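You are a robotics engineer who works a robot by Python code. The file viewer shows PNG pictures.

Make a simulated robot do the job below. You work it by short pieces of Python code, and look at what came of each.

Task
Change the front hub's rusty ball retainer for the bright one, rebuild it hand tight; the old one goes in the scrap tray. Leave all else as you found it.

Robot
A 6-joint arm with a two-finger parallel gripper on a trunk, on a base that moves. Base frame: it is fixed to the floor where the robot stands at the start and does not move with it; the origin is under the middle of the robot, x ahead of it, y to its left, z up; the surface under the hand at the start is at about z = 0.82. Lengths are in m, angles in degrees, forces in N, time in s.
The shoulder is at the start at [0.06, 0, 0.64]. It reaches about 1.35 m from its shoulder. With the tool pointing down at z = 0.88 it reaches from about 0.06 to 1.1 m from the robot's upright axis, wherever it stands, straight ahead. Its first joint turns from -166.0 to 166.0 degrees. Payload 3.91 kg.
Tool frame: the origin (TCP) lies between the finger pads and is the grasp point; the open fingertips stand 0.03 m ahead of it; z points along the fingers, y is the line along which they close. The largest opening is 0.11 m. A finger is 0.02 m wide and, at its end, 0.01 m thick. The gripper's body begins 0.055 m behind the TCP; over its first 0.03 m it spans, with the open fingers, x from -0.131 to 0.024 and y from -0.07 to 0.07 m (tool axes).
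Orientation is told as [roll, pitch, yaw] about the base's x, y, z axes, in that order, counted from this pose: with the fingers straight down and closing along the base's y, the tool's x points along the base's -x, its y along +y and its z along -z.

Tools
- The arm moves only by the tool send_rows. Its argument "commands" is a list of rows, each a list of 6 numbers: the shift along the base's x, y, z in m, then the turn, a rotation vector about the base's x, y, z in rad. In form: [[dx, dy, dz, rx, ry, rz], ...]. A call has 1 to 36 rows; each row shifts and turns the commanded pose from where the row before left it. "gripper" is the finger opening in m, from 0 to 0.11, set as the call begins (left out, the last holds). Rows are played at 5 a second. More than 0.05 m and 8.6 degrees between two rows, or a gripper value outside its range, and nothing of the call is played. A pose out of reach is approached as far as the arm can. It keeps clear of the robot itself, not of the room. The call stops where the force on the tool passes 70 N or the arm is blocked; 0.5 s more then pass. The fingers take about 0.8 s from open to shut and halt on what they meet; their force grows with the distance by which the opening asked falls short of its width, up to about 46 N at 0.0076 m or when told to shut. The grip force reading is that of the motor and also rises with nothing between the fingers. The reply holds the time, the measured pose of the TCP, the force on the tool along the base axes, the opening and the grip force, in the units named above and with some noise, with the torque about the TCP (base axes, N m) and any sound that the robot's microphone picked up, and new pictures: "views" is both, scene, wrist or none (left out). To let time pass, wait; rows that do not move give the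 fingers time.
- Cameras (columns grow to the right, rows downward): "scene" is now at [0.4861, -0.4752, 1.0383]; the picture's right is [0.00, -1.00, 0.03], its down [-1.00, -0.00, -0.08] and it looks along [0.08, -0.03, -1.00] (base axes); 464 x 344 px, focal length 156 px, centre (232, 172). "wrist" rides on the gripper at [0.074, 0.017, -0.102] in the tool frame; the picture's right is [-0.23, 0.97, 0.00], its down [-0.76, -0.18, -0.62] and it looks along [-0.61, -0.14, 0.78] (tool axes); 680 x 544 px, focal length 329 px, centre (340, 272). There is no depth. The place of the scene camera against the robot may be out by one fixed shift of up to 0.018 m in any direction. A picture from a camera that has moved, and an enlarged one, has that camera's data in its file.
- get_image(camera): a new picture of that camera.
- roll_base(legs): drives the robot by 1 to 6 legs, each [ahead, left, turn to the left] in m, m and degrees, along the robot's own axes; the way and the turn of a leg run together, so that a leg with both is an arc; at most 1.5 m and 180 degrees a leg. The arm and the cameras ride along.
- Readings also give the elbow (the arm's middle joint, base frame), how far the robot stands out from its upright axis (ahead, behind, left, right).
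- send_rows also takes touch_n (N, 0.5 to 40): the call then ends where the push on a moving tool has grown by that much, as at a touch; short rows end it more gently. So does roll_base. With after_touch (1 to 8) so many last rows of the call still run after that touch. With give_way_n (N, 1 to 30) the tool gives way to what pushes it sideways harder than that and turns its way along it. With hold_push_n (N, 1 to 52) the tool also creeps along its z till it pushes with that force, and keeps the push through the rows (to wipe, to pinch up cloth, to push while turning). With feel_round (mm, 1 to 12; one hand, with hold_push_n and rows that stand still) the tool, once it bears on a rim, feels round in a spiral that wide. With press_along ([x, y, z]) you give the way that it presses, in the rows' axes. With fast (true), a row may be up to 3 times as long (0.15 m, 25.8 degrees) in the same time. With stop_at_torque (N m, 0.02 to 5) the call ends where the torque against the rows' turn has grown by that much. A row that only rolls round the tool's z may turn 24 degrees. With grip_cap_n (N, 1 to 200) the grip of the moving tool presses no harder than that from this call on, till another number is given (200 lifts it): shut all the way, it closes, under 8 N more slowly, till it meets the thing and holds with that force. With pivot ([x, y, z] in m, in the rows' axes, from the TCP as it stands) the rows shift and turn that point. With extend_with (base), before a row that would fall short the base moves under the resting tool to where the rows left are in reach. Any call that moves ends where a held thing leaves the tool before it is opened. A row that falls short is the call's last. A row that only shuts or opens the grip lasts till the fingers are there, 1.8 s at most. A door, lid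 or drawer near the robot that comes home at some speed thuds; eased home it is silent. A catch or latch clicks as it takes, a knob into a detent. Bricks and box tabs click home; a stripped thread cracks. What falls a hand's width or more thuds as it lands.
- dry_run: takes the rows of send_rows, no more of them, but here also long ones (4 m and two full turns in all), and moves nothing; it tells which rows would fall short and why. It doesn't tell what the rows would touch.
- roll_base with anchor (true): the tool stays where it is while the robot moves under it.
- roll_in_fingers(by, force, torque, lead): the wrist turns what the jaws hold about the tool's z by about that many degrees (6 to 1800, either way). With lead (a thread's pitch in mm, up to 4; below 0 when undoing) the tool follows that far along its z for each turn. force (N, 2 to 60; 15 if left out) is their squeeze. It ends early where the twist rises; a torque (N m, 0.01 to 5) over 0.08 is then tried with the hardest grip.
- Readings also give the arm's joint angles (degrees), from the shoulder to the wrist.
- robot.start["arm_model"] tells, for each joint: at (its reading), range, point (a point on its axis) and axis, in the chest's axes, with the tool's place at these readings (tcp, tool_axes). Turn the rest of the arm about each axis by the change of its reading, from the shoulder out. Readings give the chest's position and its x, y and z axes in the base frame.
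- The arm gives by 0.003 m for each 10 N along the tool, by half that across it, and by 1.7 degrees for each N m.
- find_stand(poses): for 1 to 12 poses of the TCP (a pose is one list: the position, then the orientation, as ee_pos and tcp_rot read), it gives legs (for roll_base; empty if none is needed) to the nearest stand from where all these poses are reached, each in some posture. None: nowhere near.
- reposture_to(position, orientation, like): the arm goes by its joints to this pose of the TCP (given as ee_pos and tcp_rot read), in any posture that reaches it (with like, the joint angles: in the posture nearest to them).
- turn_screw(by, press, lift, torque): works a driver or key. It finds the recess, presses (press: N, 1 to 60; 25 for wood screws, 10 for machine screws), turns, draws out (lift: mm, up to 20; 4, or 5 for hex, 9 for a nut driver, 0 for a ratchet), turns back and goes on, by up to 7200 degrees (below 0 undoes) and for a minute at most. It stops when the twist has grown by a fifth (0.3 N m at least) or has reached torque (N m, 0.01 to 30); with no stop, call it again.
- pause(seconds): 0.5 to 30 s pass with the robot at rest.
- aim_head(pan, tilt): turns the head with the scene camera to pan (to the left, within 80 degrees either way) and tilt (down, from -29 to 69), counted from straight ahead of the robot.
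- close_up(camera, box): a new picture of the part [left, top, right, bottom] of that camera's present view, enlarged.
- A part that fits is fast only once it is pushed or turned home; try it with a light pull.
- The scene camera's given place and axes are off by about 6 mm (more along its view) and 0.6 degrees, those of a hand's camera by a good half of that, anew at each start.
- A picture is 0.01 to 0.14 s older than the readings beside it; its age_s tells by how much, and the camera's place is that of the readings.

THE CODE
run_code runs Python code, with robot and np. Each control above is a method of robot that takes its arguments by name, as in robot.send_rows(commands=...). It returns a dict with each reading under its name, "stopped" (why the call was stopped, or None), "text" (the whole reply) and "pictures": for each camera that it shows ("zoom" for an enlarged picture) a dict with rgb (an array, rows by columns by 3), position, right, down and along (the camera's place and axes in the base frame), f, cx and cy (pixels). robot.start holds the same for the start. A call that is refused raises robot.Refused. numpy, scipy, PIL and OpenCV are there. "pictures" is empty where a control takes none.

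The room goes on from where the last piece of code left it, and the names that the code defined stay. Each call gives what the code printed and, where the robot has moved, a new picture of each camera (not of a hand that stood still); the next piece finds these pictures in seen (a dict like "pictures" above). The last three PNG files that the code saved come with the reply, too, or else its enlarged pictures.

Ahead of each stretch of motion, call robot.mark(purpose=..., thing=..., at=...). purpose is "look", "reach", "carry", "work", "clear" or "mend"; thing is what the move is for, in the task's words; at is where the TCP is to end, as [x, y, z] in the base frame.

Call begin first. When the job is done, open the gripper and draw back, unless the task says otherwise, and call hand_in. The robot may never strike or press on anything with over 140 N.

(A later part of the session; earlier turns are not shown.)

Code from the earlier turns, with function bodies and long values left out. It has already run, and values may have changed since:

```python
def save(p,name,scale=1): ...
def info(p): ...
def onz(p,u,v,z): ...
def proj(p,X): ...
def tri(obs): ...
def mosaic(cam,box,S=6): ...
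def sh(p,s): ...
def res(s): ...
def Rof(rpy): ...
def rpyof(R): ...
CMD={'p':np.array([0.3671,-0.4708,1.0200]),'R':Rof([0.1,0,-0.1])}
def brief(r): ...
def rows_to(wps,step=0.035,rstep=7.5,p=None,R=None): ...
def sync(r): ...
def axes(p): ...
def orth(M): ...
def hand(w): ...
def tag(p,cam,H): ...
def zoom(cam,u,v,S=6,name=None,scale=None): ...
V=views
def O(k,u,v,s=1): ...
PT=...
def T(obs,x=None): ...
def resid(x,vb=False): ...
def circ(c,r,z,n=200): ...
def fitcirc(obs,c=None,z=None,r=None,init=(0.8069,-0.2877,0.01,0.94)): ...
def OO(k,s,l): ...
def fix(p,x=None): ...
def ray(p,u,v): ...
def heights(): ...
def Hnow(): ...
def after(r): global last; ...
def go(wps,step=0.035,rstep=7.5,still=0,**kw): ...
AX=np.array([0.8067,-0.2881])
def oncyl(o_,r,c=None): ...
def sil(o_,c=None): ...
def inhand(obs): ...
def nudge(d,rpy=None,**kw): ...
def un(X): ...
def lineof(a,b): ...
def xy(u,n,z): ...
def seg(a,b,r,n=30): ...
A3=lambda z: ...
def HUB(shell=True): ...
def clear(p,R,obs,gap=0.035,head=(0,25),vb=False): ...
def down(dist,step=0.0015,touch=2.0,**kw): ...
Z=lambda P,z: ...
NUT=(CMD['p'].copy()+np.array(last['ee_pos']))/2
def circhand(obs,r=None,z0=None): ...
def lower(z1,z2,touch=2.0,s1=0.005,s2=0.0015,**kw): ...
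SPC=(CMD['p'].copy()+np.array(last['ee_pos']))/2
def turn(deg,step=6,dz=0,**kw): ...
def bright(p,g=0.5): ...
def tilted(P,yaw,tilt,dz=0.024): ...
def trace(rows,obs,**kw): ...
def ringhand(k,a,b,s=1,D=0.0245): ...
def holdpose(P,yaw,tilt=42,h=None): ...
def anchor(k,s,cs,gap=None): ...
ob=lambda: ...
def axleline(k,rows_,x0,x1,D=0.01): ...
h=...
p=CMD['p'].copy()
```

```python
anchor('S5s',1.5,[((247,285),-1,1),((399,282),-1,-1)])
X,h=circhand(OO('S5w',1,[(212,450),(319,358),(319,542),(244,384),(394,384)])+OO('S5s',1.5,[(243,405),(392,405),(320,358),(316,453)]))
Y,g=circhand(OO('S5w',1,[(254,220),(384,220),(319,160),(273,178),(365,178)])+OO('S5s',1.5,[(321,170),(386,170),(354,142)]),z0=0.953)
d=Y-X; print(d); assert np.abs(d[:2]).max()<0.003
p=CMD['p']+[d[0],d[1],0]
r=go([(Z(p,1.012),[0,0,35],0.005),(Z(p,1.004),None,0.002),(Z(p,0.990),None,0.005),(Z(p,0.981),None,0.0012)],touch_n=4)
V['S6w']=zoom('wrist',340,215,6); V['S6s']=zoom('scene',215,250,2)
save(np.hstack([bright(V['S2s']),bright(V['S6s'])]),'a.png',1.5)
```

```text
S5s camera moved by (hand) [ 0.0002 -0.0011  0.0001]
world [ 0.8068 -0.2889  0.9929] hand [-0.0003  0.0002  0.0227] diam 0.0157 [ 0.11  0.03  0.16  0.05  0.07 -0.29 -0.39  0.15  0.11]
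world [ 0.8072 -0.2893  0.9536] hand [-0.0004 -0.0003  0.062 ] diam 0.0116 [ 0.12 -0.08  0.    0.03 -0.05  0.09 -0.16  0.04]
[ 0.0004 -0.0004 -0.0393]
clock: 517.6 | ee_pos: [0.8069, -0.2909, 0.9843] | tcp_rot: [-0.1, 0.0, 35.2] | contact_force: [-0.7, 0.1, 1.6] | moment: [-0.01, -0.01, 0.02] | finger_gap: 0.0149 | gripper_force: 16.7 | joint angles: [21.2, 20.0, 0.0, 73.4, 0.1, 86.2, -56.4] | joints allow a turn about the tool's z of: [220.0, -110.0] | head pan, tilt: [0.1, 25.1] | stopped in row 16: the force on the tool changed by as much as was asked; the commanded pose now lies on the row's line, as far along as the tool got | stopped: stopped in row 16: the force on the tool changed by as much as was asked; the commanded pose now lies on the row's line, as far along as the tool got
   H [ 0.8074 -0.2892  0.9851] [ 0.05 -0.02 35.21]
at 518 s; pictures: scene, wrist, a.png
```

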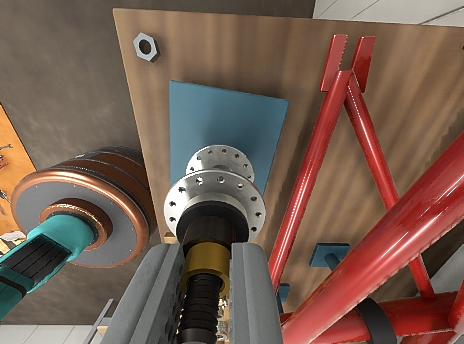

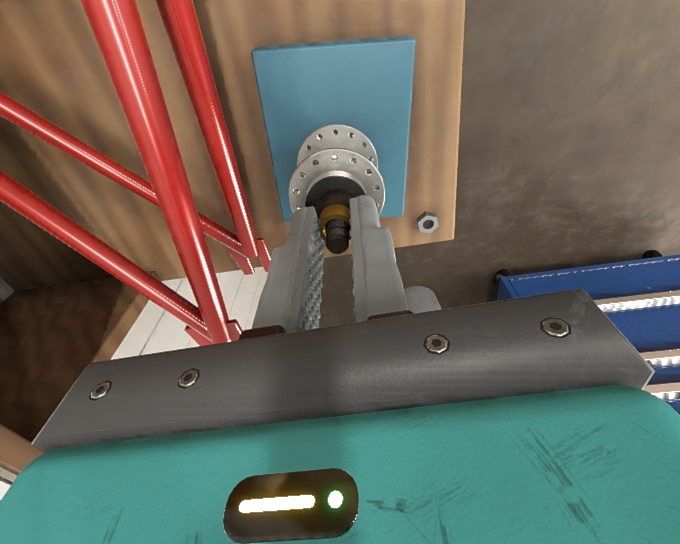

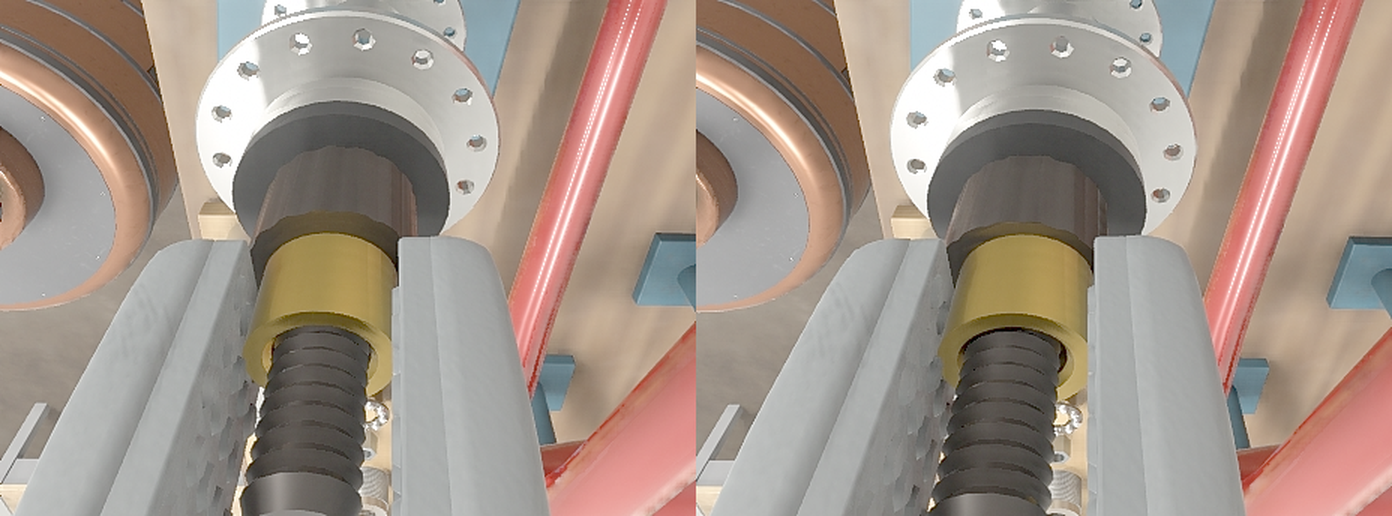

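```python
p=CMD['p'].copy()
robot.mark(purpose='clear',thing="front hub's spacer",at=list(Z(p,1.02)))
r=go([],still=1,gripper=0.029)
robot.mark(purpose='reach',thing="front hub's locknut",at=list(NUT))
r=go([(Z(p,0.998),None,0.014),(Z(p,1.022),[0,0,37],0.024),(Z(NUT,1.015),[0,0,42],0.03),(Z(NUT,0.878),None,0.028),(Z(NUT,0.8535),None,0.008)])
V['N6w']=zoom('wrist',340,215,6); V['N6s']=zoom('scene',215,250,2); save(bright(V['N6s'],.7),'a.png',1.5); save(bright(V['N6w'],.7),'b.png',1)
```

```text
clock: 518.7 | ee_pos: [0.8069, -0.2911, 0.9839] | tcp_rot: [0.0, 0.0, 35.2] | contact_force: [-0.2, 0.5, -0.4] | mean force: [0.09, -0.12, 0.52] | moment: [0.02, 0.0, -0.01] | finger_gap: 0.0288 | gripper_force: 0.1 | joint angles: [21.3, 20.0, 0.0, 73.5, 0.1, 86.2, -56.5] | joints allow a turn about the tool's z of: [220.0, -110.0] | head pan, tilt: [0.1, 25.1] | stopped: None
   H [ 0.8074 -0.2895  0.9847] [ 0.14 -0.01 35.2 ]
clock: 522.1 | ee_pos: [0.8451, -0.1851, 0.8532] | tcp_rot: [-0.2, 0.2, 42.1] | contact_force: [-1.0, 0.9, -0.1] | moment: [-0.01, -0.01, 0.03] | finger_gap: 0.0288 | gripper_force: 0.1 | joint angles: [13.2, 21.8, 0.0, 84.6, -0.3, 73.1, -55.2] | joints allow a turn about the tool's z of: [220.0, -110.0] | head pan, tilt: [0.1, 25.1] | stopped: None
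   H [ 0.8463 -0.1832  0.853 ] [-0.25  0.16 42.03]
at 522 s; pictures: scene, wrist, a.png, b.png
```

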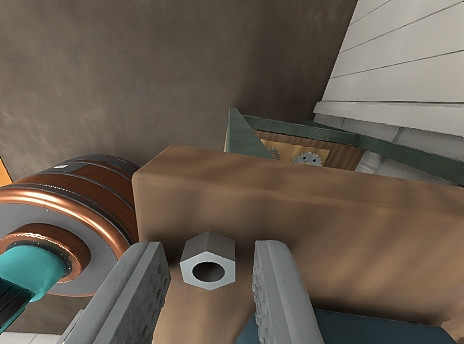

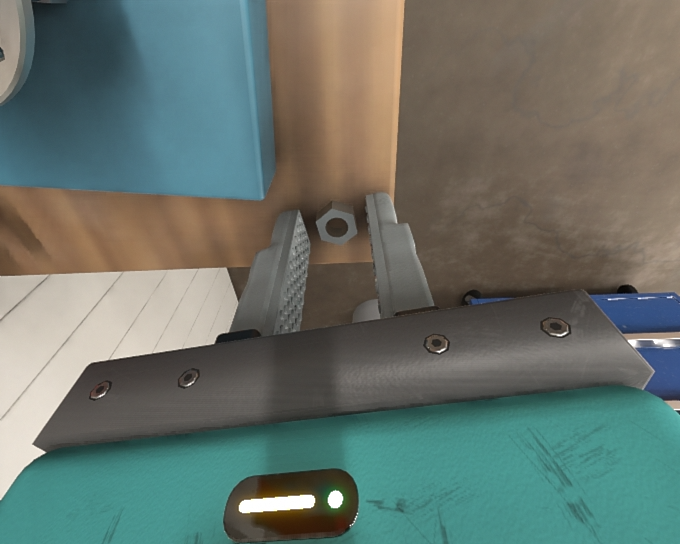

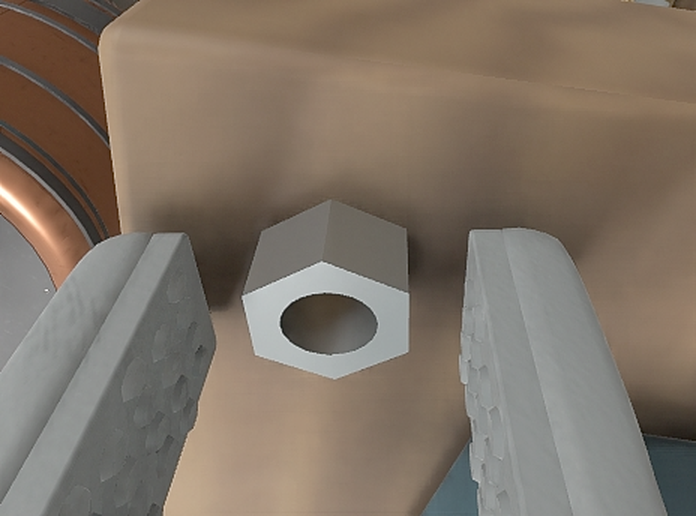

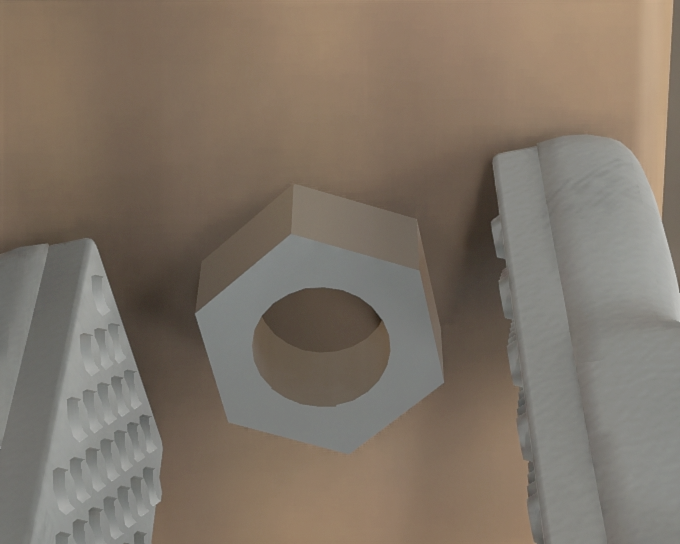

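```python
anchor('N6s',1.5,[((187,233),-1,1),((216,343),1,1),((469,229),-1,-1)])
X,h,e=inhand([O('N6w',321,347),O('N6s',329,324,1.5)]); print(X,h,e)
assert np.abs(h[:2]).max()<0.003 and 0.021<h[2]<0.028
r=go([(CMD['p']+CMD['R']@np.r_[h[:2],h[2]-0.0238],[0,0,42])])
r=go([],still=2,gripper=0.0,grip_cap_n=30)
robot.mark(purpose='carry',thing="front hub's locknut",at=list(Z(AX,0.999)))
p=CMD['p'].copy()
r=go([(Z(p,0.868),None,0.008),(Z(p,1.005),None,0.034),(Z(p*0.85+Z(AX,0)*0.15,1.025),[0,0,50],0.03),(Z(AX,1.025),[0,0,108],0.03),(Z(AX,1.015),[0,0,123],0.005)],still=1)
V['N7w']=zoom('wrist',340,205,6); V['N7s']=zoom('scene',240,235,2); save(bright(V['N7s']),'a.png',1.5); save(bright(V['N7w']),'b.png',1)
```

```text
N6s camera moved by (hand) [-0.0009  0.0002  0.0004]
[ 0.8469 -0.1828  0.8273] [-0.0008  0.      0.0257] 0.11
clock: 522.6 | ee_pos: [0.847, -0.1864, 0.852] | tcp_rot: [-0.2, 0.2, 42.1] | contact_force: [-0.2, 0.7, 0.2] | moment: [0.02, 0.01, 0.0] | finger_gap: 0.0288 | gripper_force: 0.0 | joint angles: [13.2, 21.9, 0.0, 84.6, -0.3, 73.0, -55.2] | joints allow a turn about the tool's z of: [220.0, -110.0] | head pan, tilt: [0.1, 25.1] | stopped: None
   H [ 0.8471 -0.1847  0.8516] [-0.38  0.14 42.04]
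clock: 523.7 | ee_pos: [0.847, -0.1847, 0.8508] | tcp_rot: [-0.1, 0.2, 42.1] | contact_force: [-0.1, 0.1, 1.6] | mean force: [0.05, -0.32, -0.24] | moment: [-0.05, 0.01, -0.01] | finger_gap: 0.0161 | gripper_force: 26.4 | joint angles: [13.2, 22.0, 0.0, 84.6, -0.2, 73.2, -55.2] | joints allow a turn about the tool's z of: [220.0, -110.0] | head pan, tilt: [0.1, 25.1] | stopped: None
   H [ 0.8458 -0.1834  0.8513] [ 0.04  0.21 42.04]
clock: 528.5 | ee_pos: [0.8087, -0.2906, 1.0168] | tcp_rot: [-0.1, -0.3, 122.7] | contact_force: [0.7, 0.1, 0.2] | moment: [0.02, -0.04, -0.01] | finger_gap: 0.0161 | gripper_force: 25.8 | joint angles: [21.3, 20.4, 0.0, 69.7, 0.3, 89.9, -144.1] | joints allow a turn about the tool's z of: [310.0, -20.0] | head pan, tilt: [0.1, 25.1] | stopped: None
   H [ 0.8071 -0.2888  1.0149] [ -0.03  -0.33 122.85]
at 529 s; pictures: scene, wrist, a.png, b.png
```

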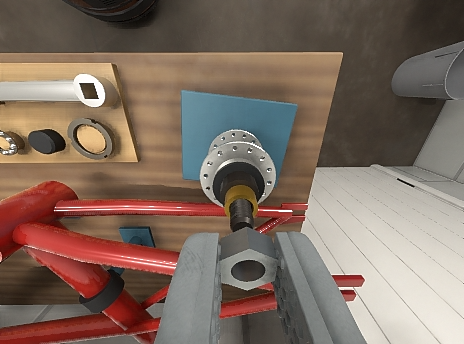

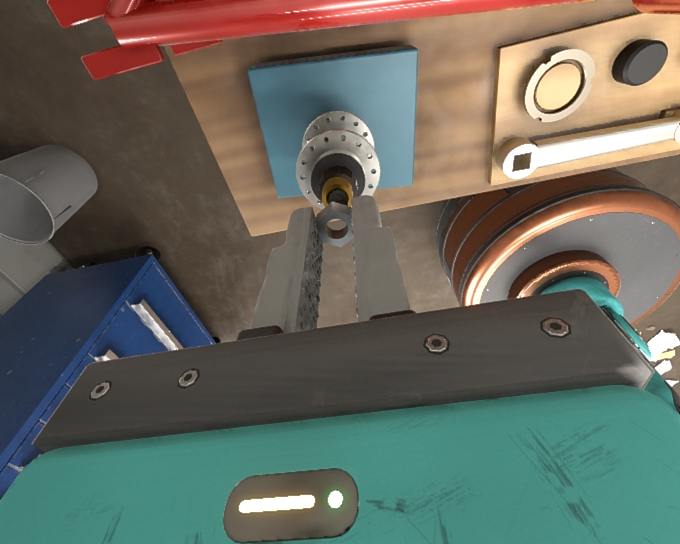

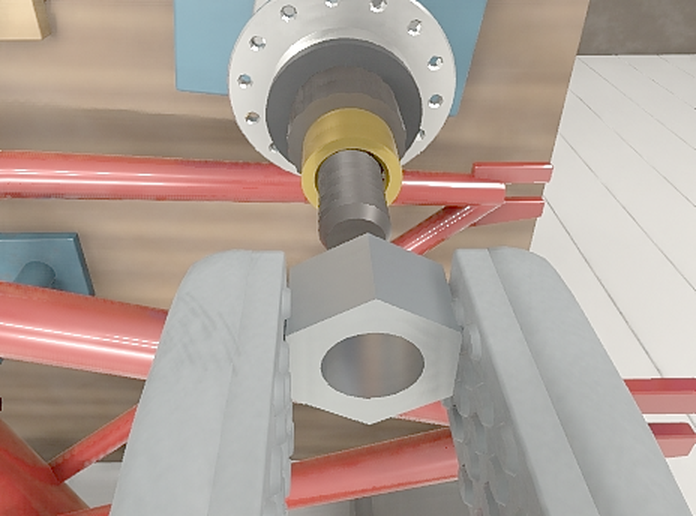

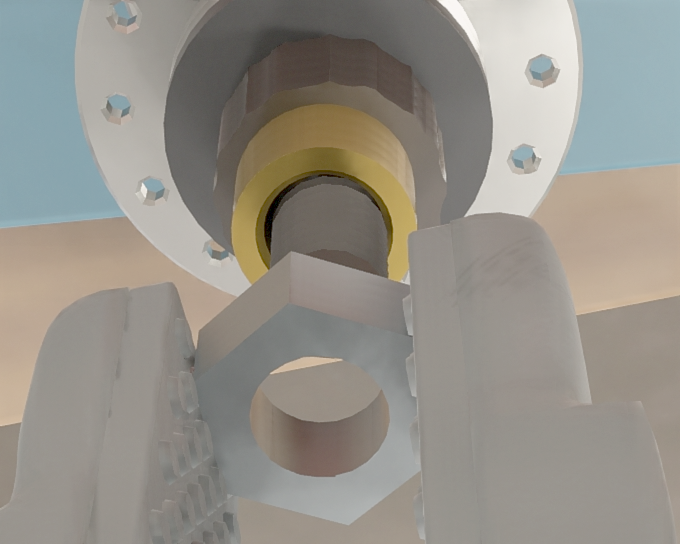

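```python
anchor('N7s',1.5,[((286,251),-1,1),((454,249),-1,-1)])
X,h,e=inhand([O('N7w',319,417),O('N7s',373,365.5,1.5)]); print(X,h,e)
Y,g=circhand(OO('N7w',1,[(329,249),(365,260),(300,256)])+OO('N7s',1.5,[(318,228),(390,228),(353,204)]),r=0.005,z0=0.974)
Y2,g2=circhand(OO('N7w',1,[(232,232),(325,147),(260,172),(390,172)])+OO('N7s',1.5,[(302,178),(403,178),(352,138)]),z0=0.962)
d=Y-X; print(d,Y2-X); assert np.abs(d[:2]).max()<0.003
p=CMD['p']+[d[0],d[1],0]
r=go([(Z(p,1.011),[0,0,123],0.005),(Z(p,1.002),None,0.0018),(Z(p,0.994),None,0.0012)],touch_n=5)
V['N8w']=zoom('wrist',340,215,6); V['N8s']=zoom('scene',240,250,2); save(bright(V['N8s']),'a.png',1.5); save(bright(V['N8w']),'b.png',1)
```

```text
N7s camera moved by (hand) [0.0001 0.0006 0.0005]
[ 0.8067 -0.2883  0.9912] [-0.0005  0.      0.0238] 0.05
world [ 0.8059 -0.2883  0.9735] hand [-0.0008  0.0007  0.0414] diam 0.01 [ 0.02 -0.08  0.03 -0.06 -0.12  0.02]
world [ 0.8066 -0.2884  0.9618] hand [-0.0003  0.0002  0.0531] diam 0.016 [-0.    0.04 -0.06  0.03 -0.03  0.03 -0.  ]
[-0.0008 -0.     -0.0177] [-0.0001 -0.0001 -0.0294]
clock: 531.5 | ee_pos: [0.8063, -0.2897, 0.9972] | tcp_rot: [0.0, 0.0, 123.3] | contact_force: [-1.9, -0.2, -1.4] | moment: [-0.03, -0.04, 0.01] | finger_gap: 0.0161 | gripper_force: 26.1 | joint angles: [21.2, 20.1, 0.0, 72.0, 0.0, 87.6, -144.5] | joints allow a turn about the tool's z of: [310.0, -20.0] | head pan, tilt: [0.1, 25.1] | stopped in row 12: the force on the tool changed by as much as was asked; the commanded pose now lies on the row's line, as far along as the tool got | stopped: stopped in row 12: the force on the tool changed by as much as was asked; the commanded pose now lies on the row's line, as far along as the tool got
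   H [ 0.8066 -0.2897  0.9985] [  0.04   0.05 123.3 ]
at 531 s; pictures: scene, wrist, a.png, b.png
```

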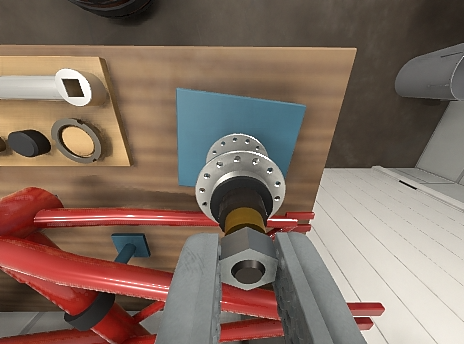

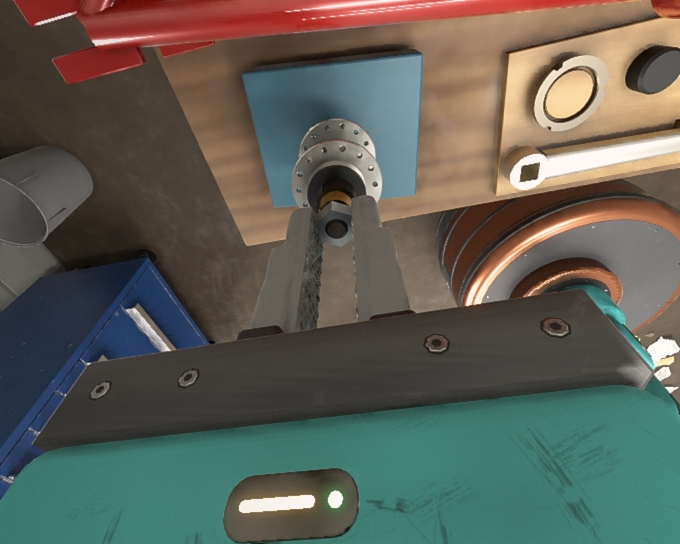

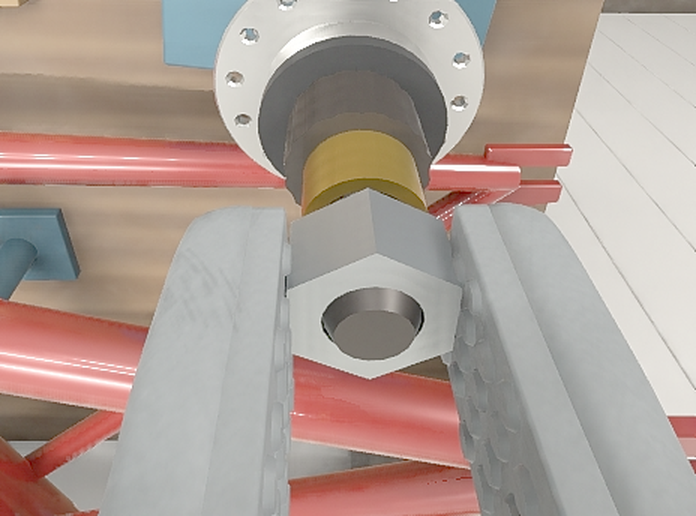

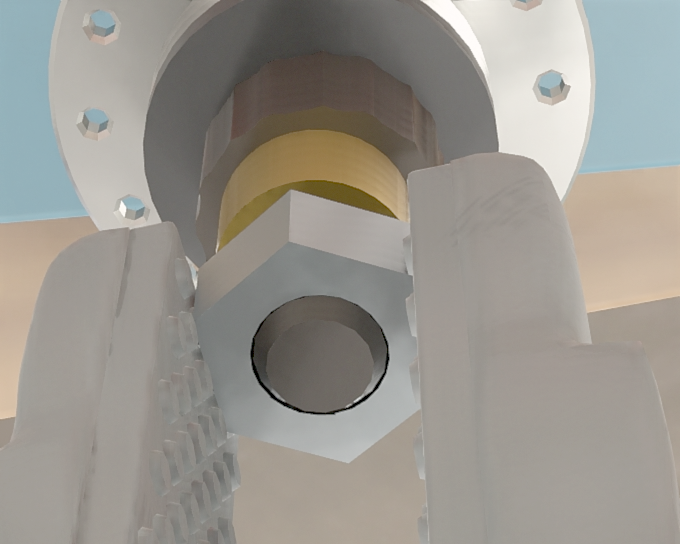

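```python
robot.mark(purpose='work',thing="front hub's locknut",at=list(Z(AX,0.994)))
r=after(robot.roll_in_fingers(by=1080,force=25,torque=0.5,lead=1.0))
V['N9w']=zoom('wrist',340,215,6); V['N9s']=zoom('scene',232,250,2); save(bright(V['N9s']),'a.png',1.5); save(bright(V['N9w']),'b.png',1)
```

```text
clock: 571.7 | ee_pos: [0.8066, -0.2902, 0.9967] | tcp_rot: [0.7, -0.3, -57.4] | contact_force: [0.4, -0.6, 0.4] | mean force: [-1.4, 0.72, -0.65] | moment: [0.0, 0.0, 0.0] | finger_gap: 0.0265 | gripper_force: 0.1 | joint angles: [21.3, 19.9, 0.0, 72.4, 0.5, 86.9, 36.0] | head pan, tilt: [0.1, 25.1] | fingers rolled: 1080.0 | strokes: 7 | stopped: None
   H [ 0.808  -0.2894  0.9974] [  0.75  -0.23 -57.34]
at 572 s; pictures: scene, wrist, a.png, b.png
```

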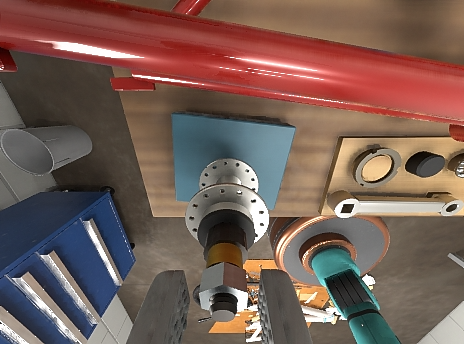

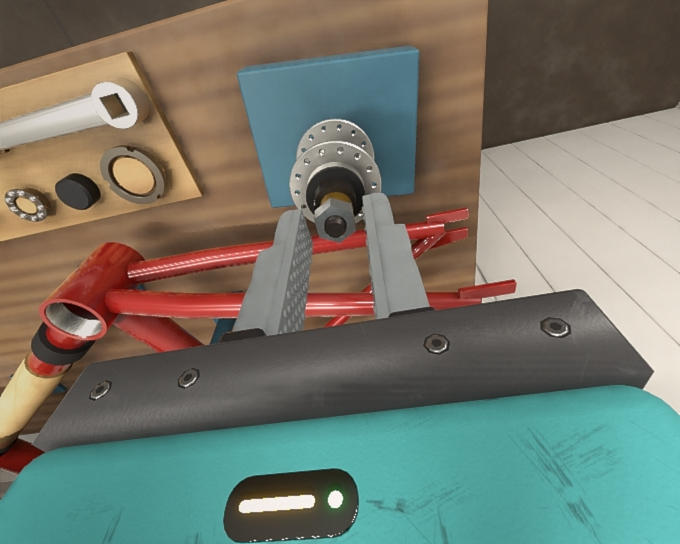

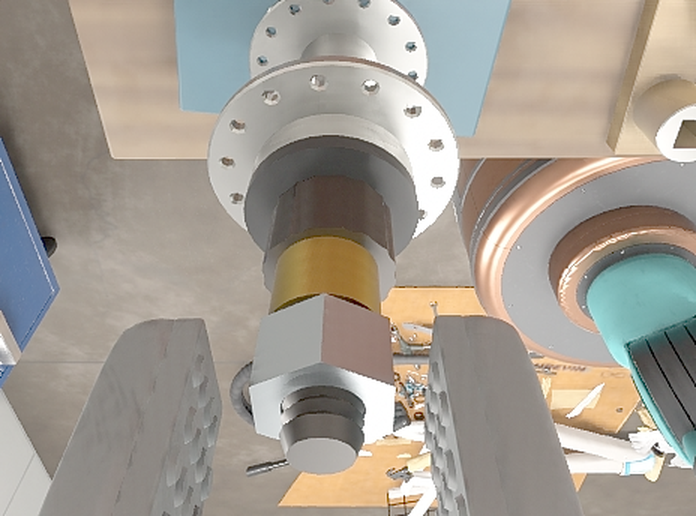

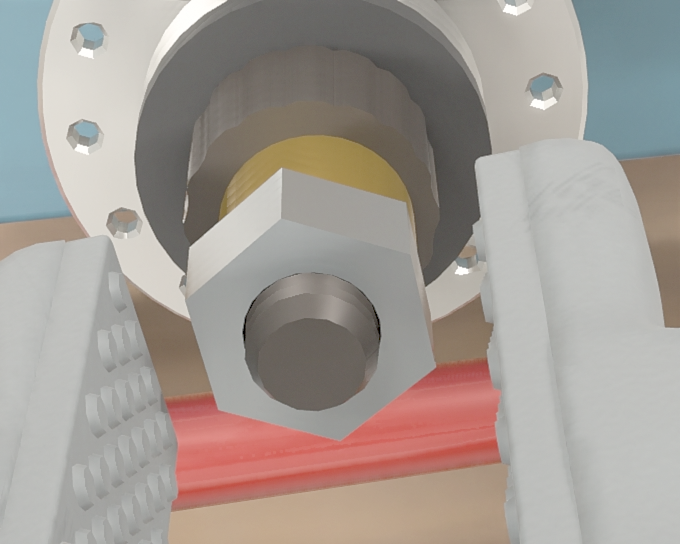

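```python
anchor('N9s',1.5,[((203,319),-1,1),((435,316),-1,-1)])
X,h,e=inhand([O('N9w',311,364),O('N9s',322,456,1.5)]); print('axtop',X,h,e)
X2,h2,e=inhand([O('N9w',436,365),O('N9s',250,386,1.5)]); print('nut',X2,h2,e)
assert np.abs(h[:2]).max()<0.003 and 0.022<h2[2]<0.029
r=go([([X[0],X[1],X2[2]+0.0232],[0,0,-57.3])],grip_cap_n=200)
r=after(robot.roll_in_fingers(by=900,force=30,torque=0.5,lead=1.0))
V['N10w']=zoom('wrist',340,215,6); V['N10s']=zoom('scene',225,250,2); save(bright(V['N10s']),'a.png',1.5); save(bright(V['N10w']),'b.png',1)
```

```text
N9s camera moved by (hand) [-0.001   0.0014 -0.0004]
axtop [ 0.8077 -0.2889  0.9762] [ 0.0006 -0.0003  0.0211] 0.1
nut [ 0.8175 -0.2884  0.9718] [-0.0042  0.0081  0.0257] 0.19
clock: 572.3 | ee_pos: [0.8055, -0.2899, 0.994] | tcp_rot: [0.3, -0.1, -57.3] | contact_force: [-0.3, -0.2, 0.6] | moment: [-0.04, 0.02, 0.01] | finger_gap: 0.0265 | gripper_force: 0.1 | joint angles: [21.2, 19.9, 0.0, 72.7, 0.1, 87.0, 36.1] | joints allow a turn about the tool's z of: [130.0, -200.0] | head pan, tilt: [0.1, 25.1] | stopped: None
   H [ 0.8063 -0.2894  0.9929] [  0.2   -0.11 -57.31]
clock: 600.4 | ee_pos: [0.806, -0.2902, 0.9927] | tcp_rot: [0.1, 0.1, 18.7] | contact_force: [0.0, -0.2, 0.0] | mean force: [0.11, 0.16, -0.4] | moment: [-0.01, -0.01, -0.03] | finger_gap: 0.0266 | gripper_force: 0.1 | joint angles: [21.2, 20.1, 0.0, 72.5, 0.0, 87.3, -39.8] | head pan, tilt: [0.1, 25.1] | fingers rolled: 390.0 | strokes: 6 | stopped: it turns too hard, or the strokes slip, at about 0.45 N m | stopped: it turns too hard, or the strokes slip, at about 0.45 N m
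   H [ 0.8072 -0.2888  0.9929] [ 0.17  0.22 18.61]
at 600 s; pictures: scene, wrist, a.png, b.png
```

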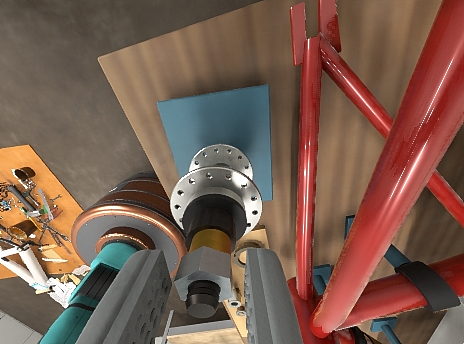

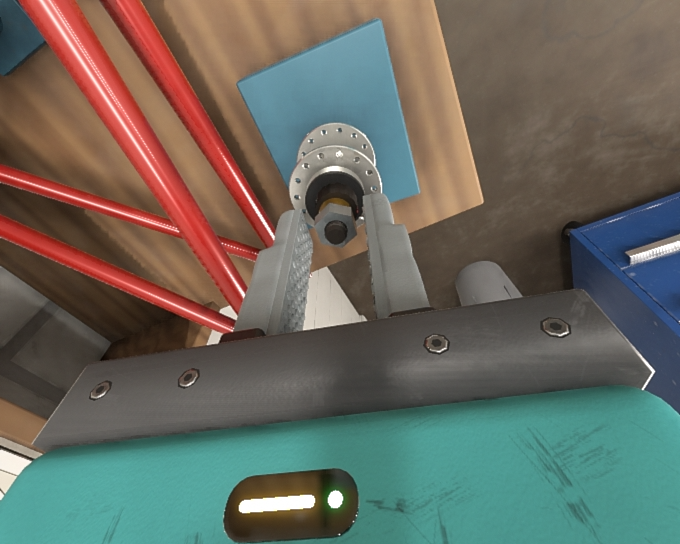

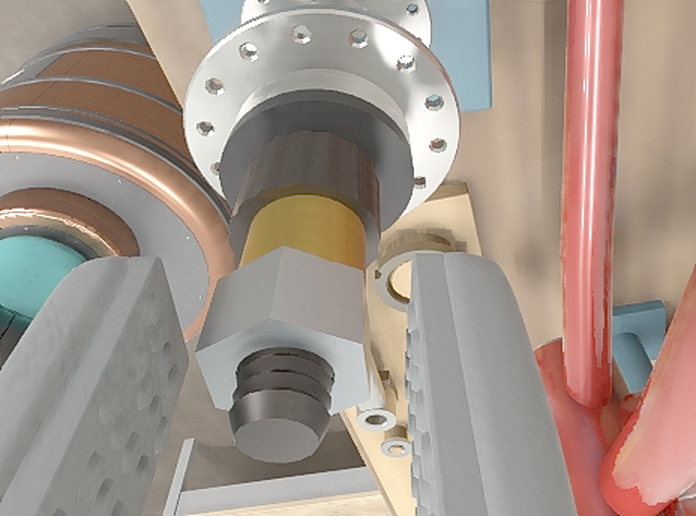

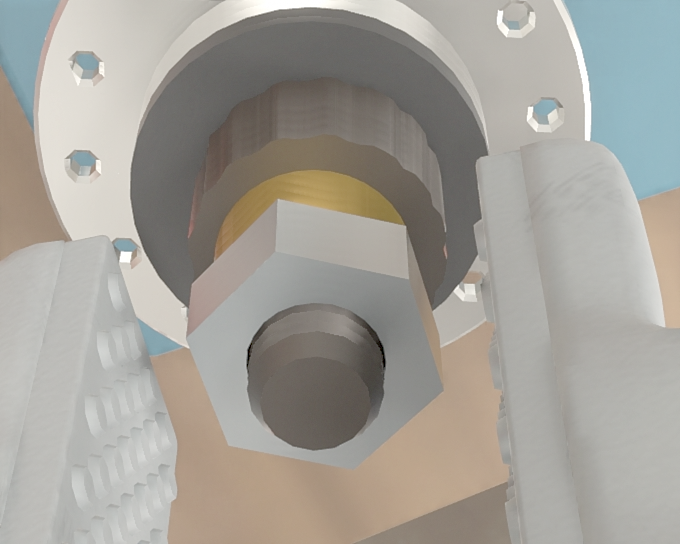

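```python
anchor('N10s',1.5,[((161,257),-1,1),((413,253),-1,-1)])
X,h,e=inhand([O('N10w',315,404),O('N10s',277,440,1.5)])
X2,h2,e=inhand([O('N10w',444,389),O('N10s',194,353,1.5)]); X3,h3,e=inhand([O('N10w',187,338),O('N10s',368,400,1.5)])
print('axle stands out by',X[2]-X2[2],X[2]-X3[2],'(start 0.0054)')
assert X[2]-(X2[2]+X3[2])/2>0.005
p=CMD['p'].copy(); end=np.array([0.69,-0.215,1.07])
robot.mark(purpose='clear',thing="front hub",at=list(end))
r=go([(Z(p,1.006),None,0.013),(Z(p,1.03),None,0.025),(end,[0,0,0],0.03)],gripper=0.06)
Hc=Hnow(); sp=tag(robot.get_image(camera='scene')['pictures']['scene'],'scene',Hc); wp=tag(robot.get_image(camera='wrist')['pictures']['wrist'],'wrist',Hc)
uv=proj(fix(wp),[A3(0.915)])[0]; print(uv); zoom('wrist',uv[0],uv[1],3.5,'a.png',1.5)
uv=proj(fix(sp),[A3(0.915)])[0]; print(uv); save(sp,'b.png',2)
print(proj(fix(sp),[T(PT[n])[0] for n in ('b1','b2','ret','nut','washer','crank','race')]))
```

```text
N10s camera moved by (hand) [-0.0012 -0.0006  0.0002]
axle stands out by 0.005399954330302825 0.005284434882779743 (start 0.0054)
clock: 602.5 | ee_pos: [0.6888, -0.215, 1.0697] | tcp_rot: [-0.3, -0.1, -0.1] | contact_force: [-0.7, -0.4, -0.3] | moment: [-0.01, 0.06, 0.02] | finger_gap: 0.0604 | gripper_force: 0.0 | joint angles: [18.8, 6.5, 0.0, 82.7, -0.1, 90.4, -18.8] | joints allow a turn about the tool's z of: [190.0, -150.0] | head pan, tilt: [0.1, 25.1] | stopped: None
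   H [ 0.69   -0.2132  1.0698] [ 0.01 -0.17  0.05]
[291.5168 270.6877]
[312.6357  14.5924]
[[264.7774 111.6485]
 [338.2365  73.7455]
 [345.2651 201.3094]
 [351.516  217.6187]
 [326.3434 230.8505]
 [319.2667 215.8828]
 [361.773  238.3481]]
at 602 s; pictures: scene, wrist, a.png, b.png
```

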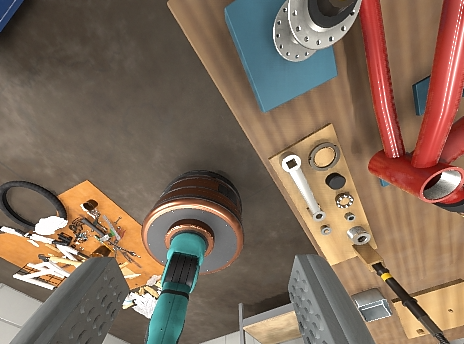

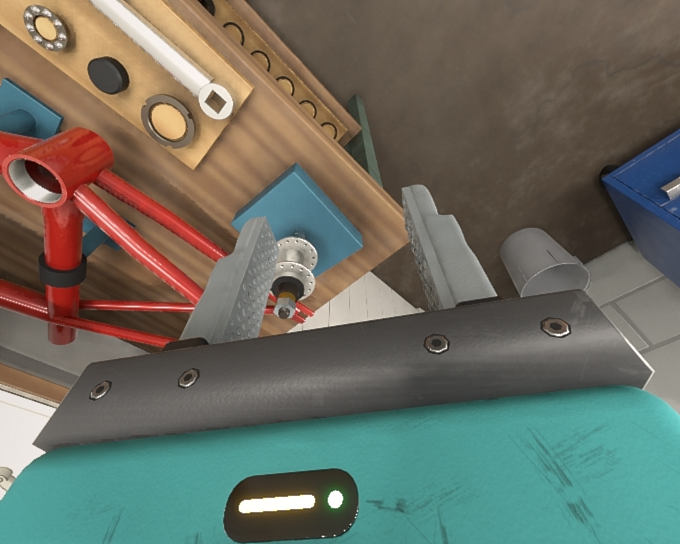

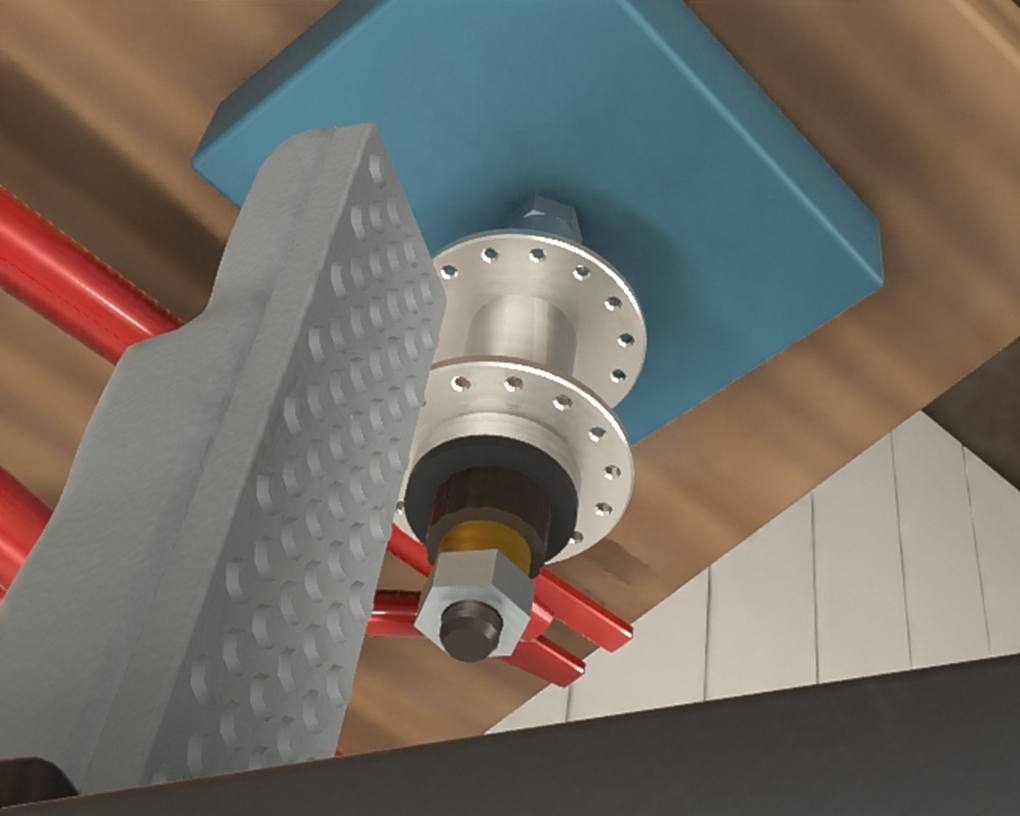

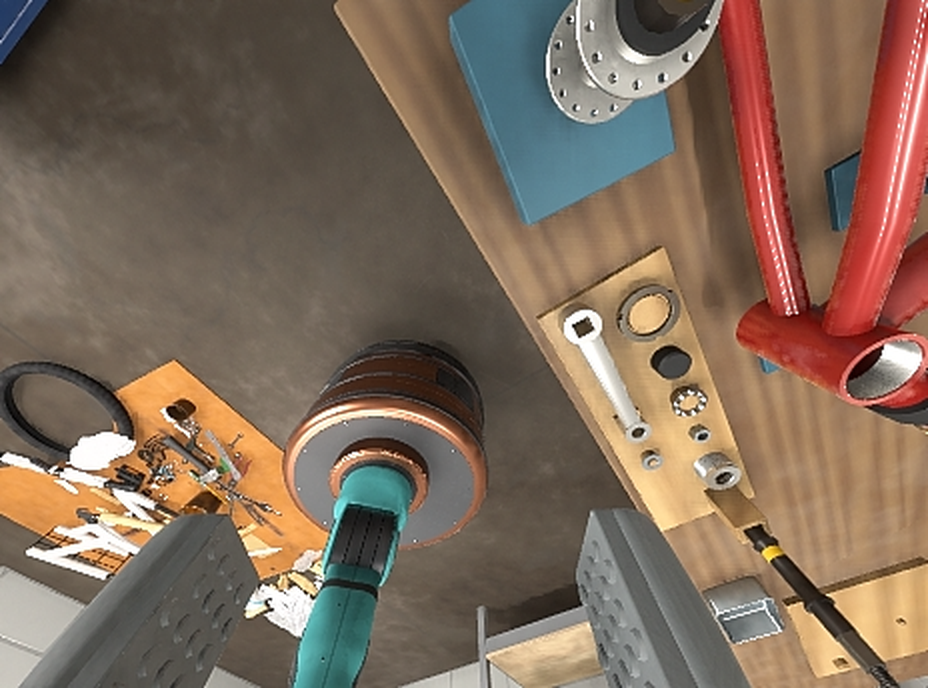

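Request:
hand_in()

```text
Handed in.
```

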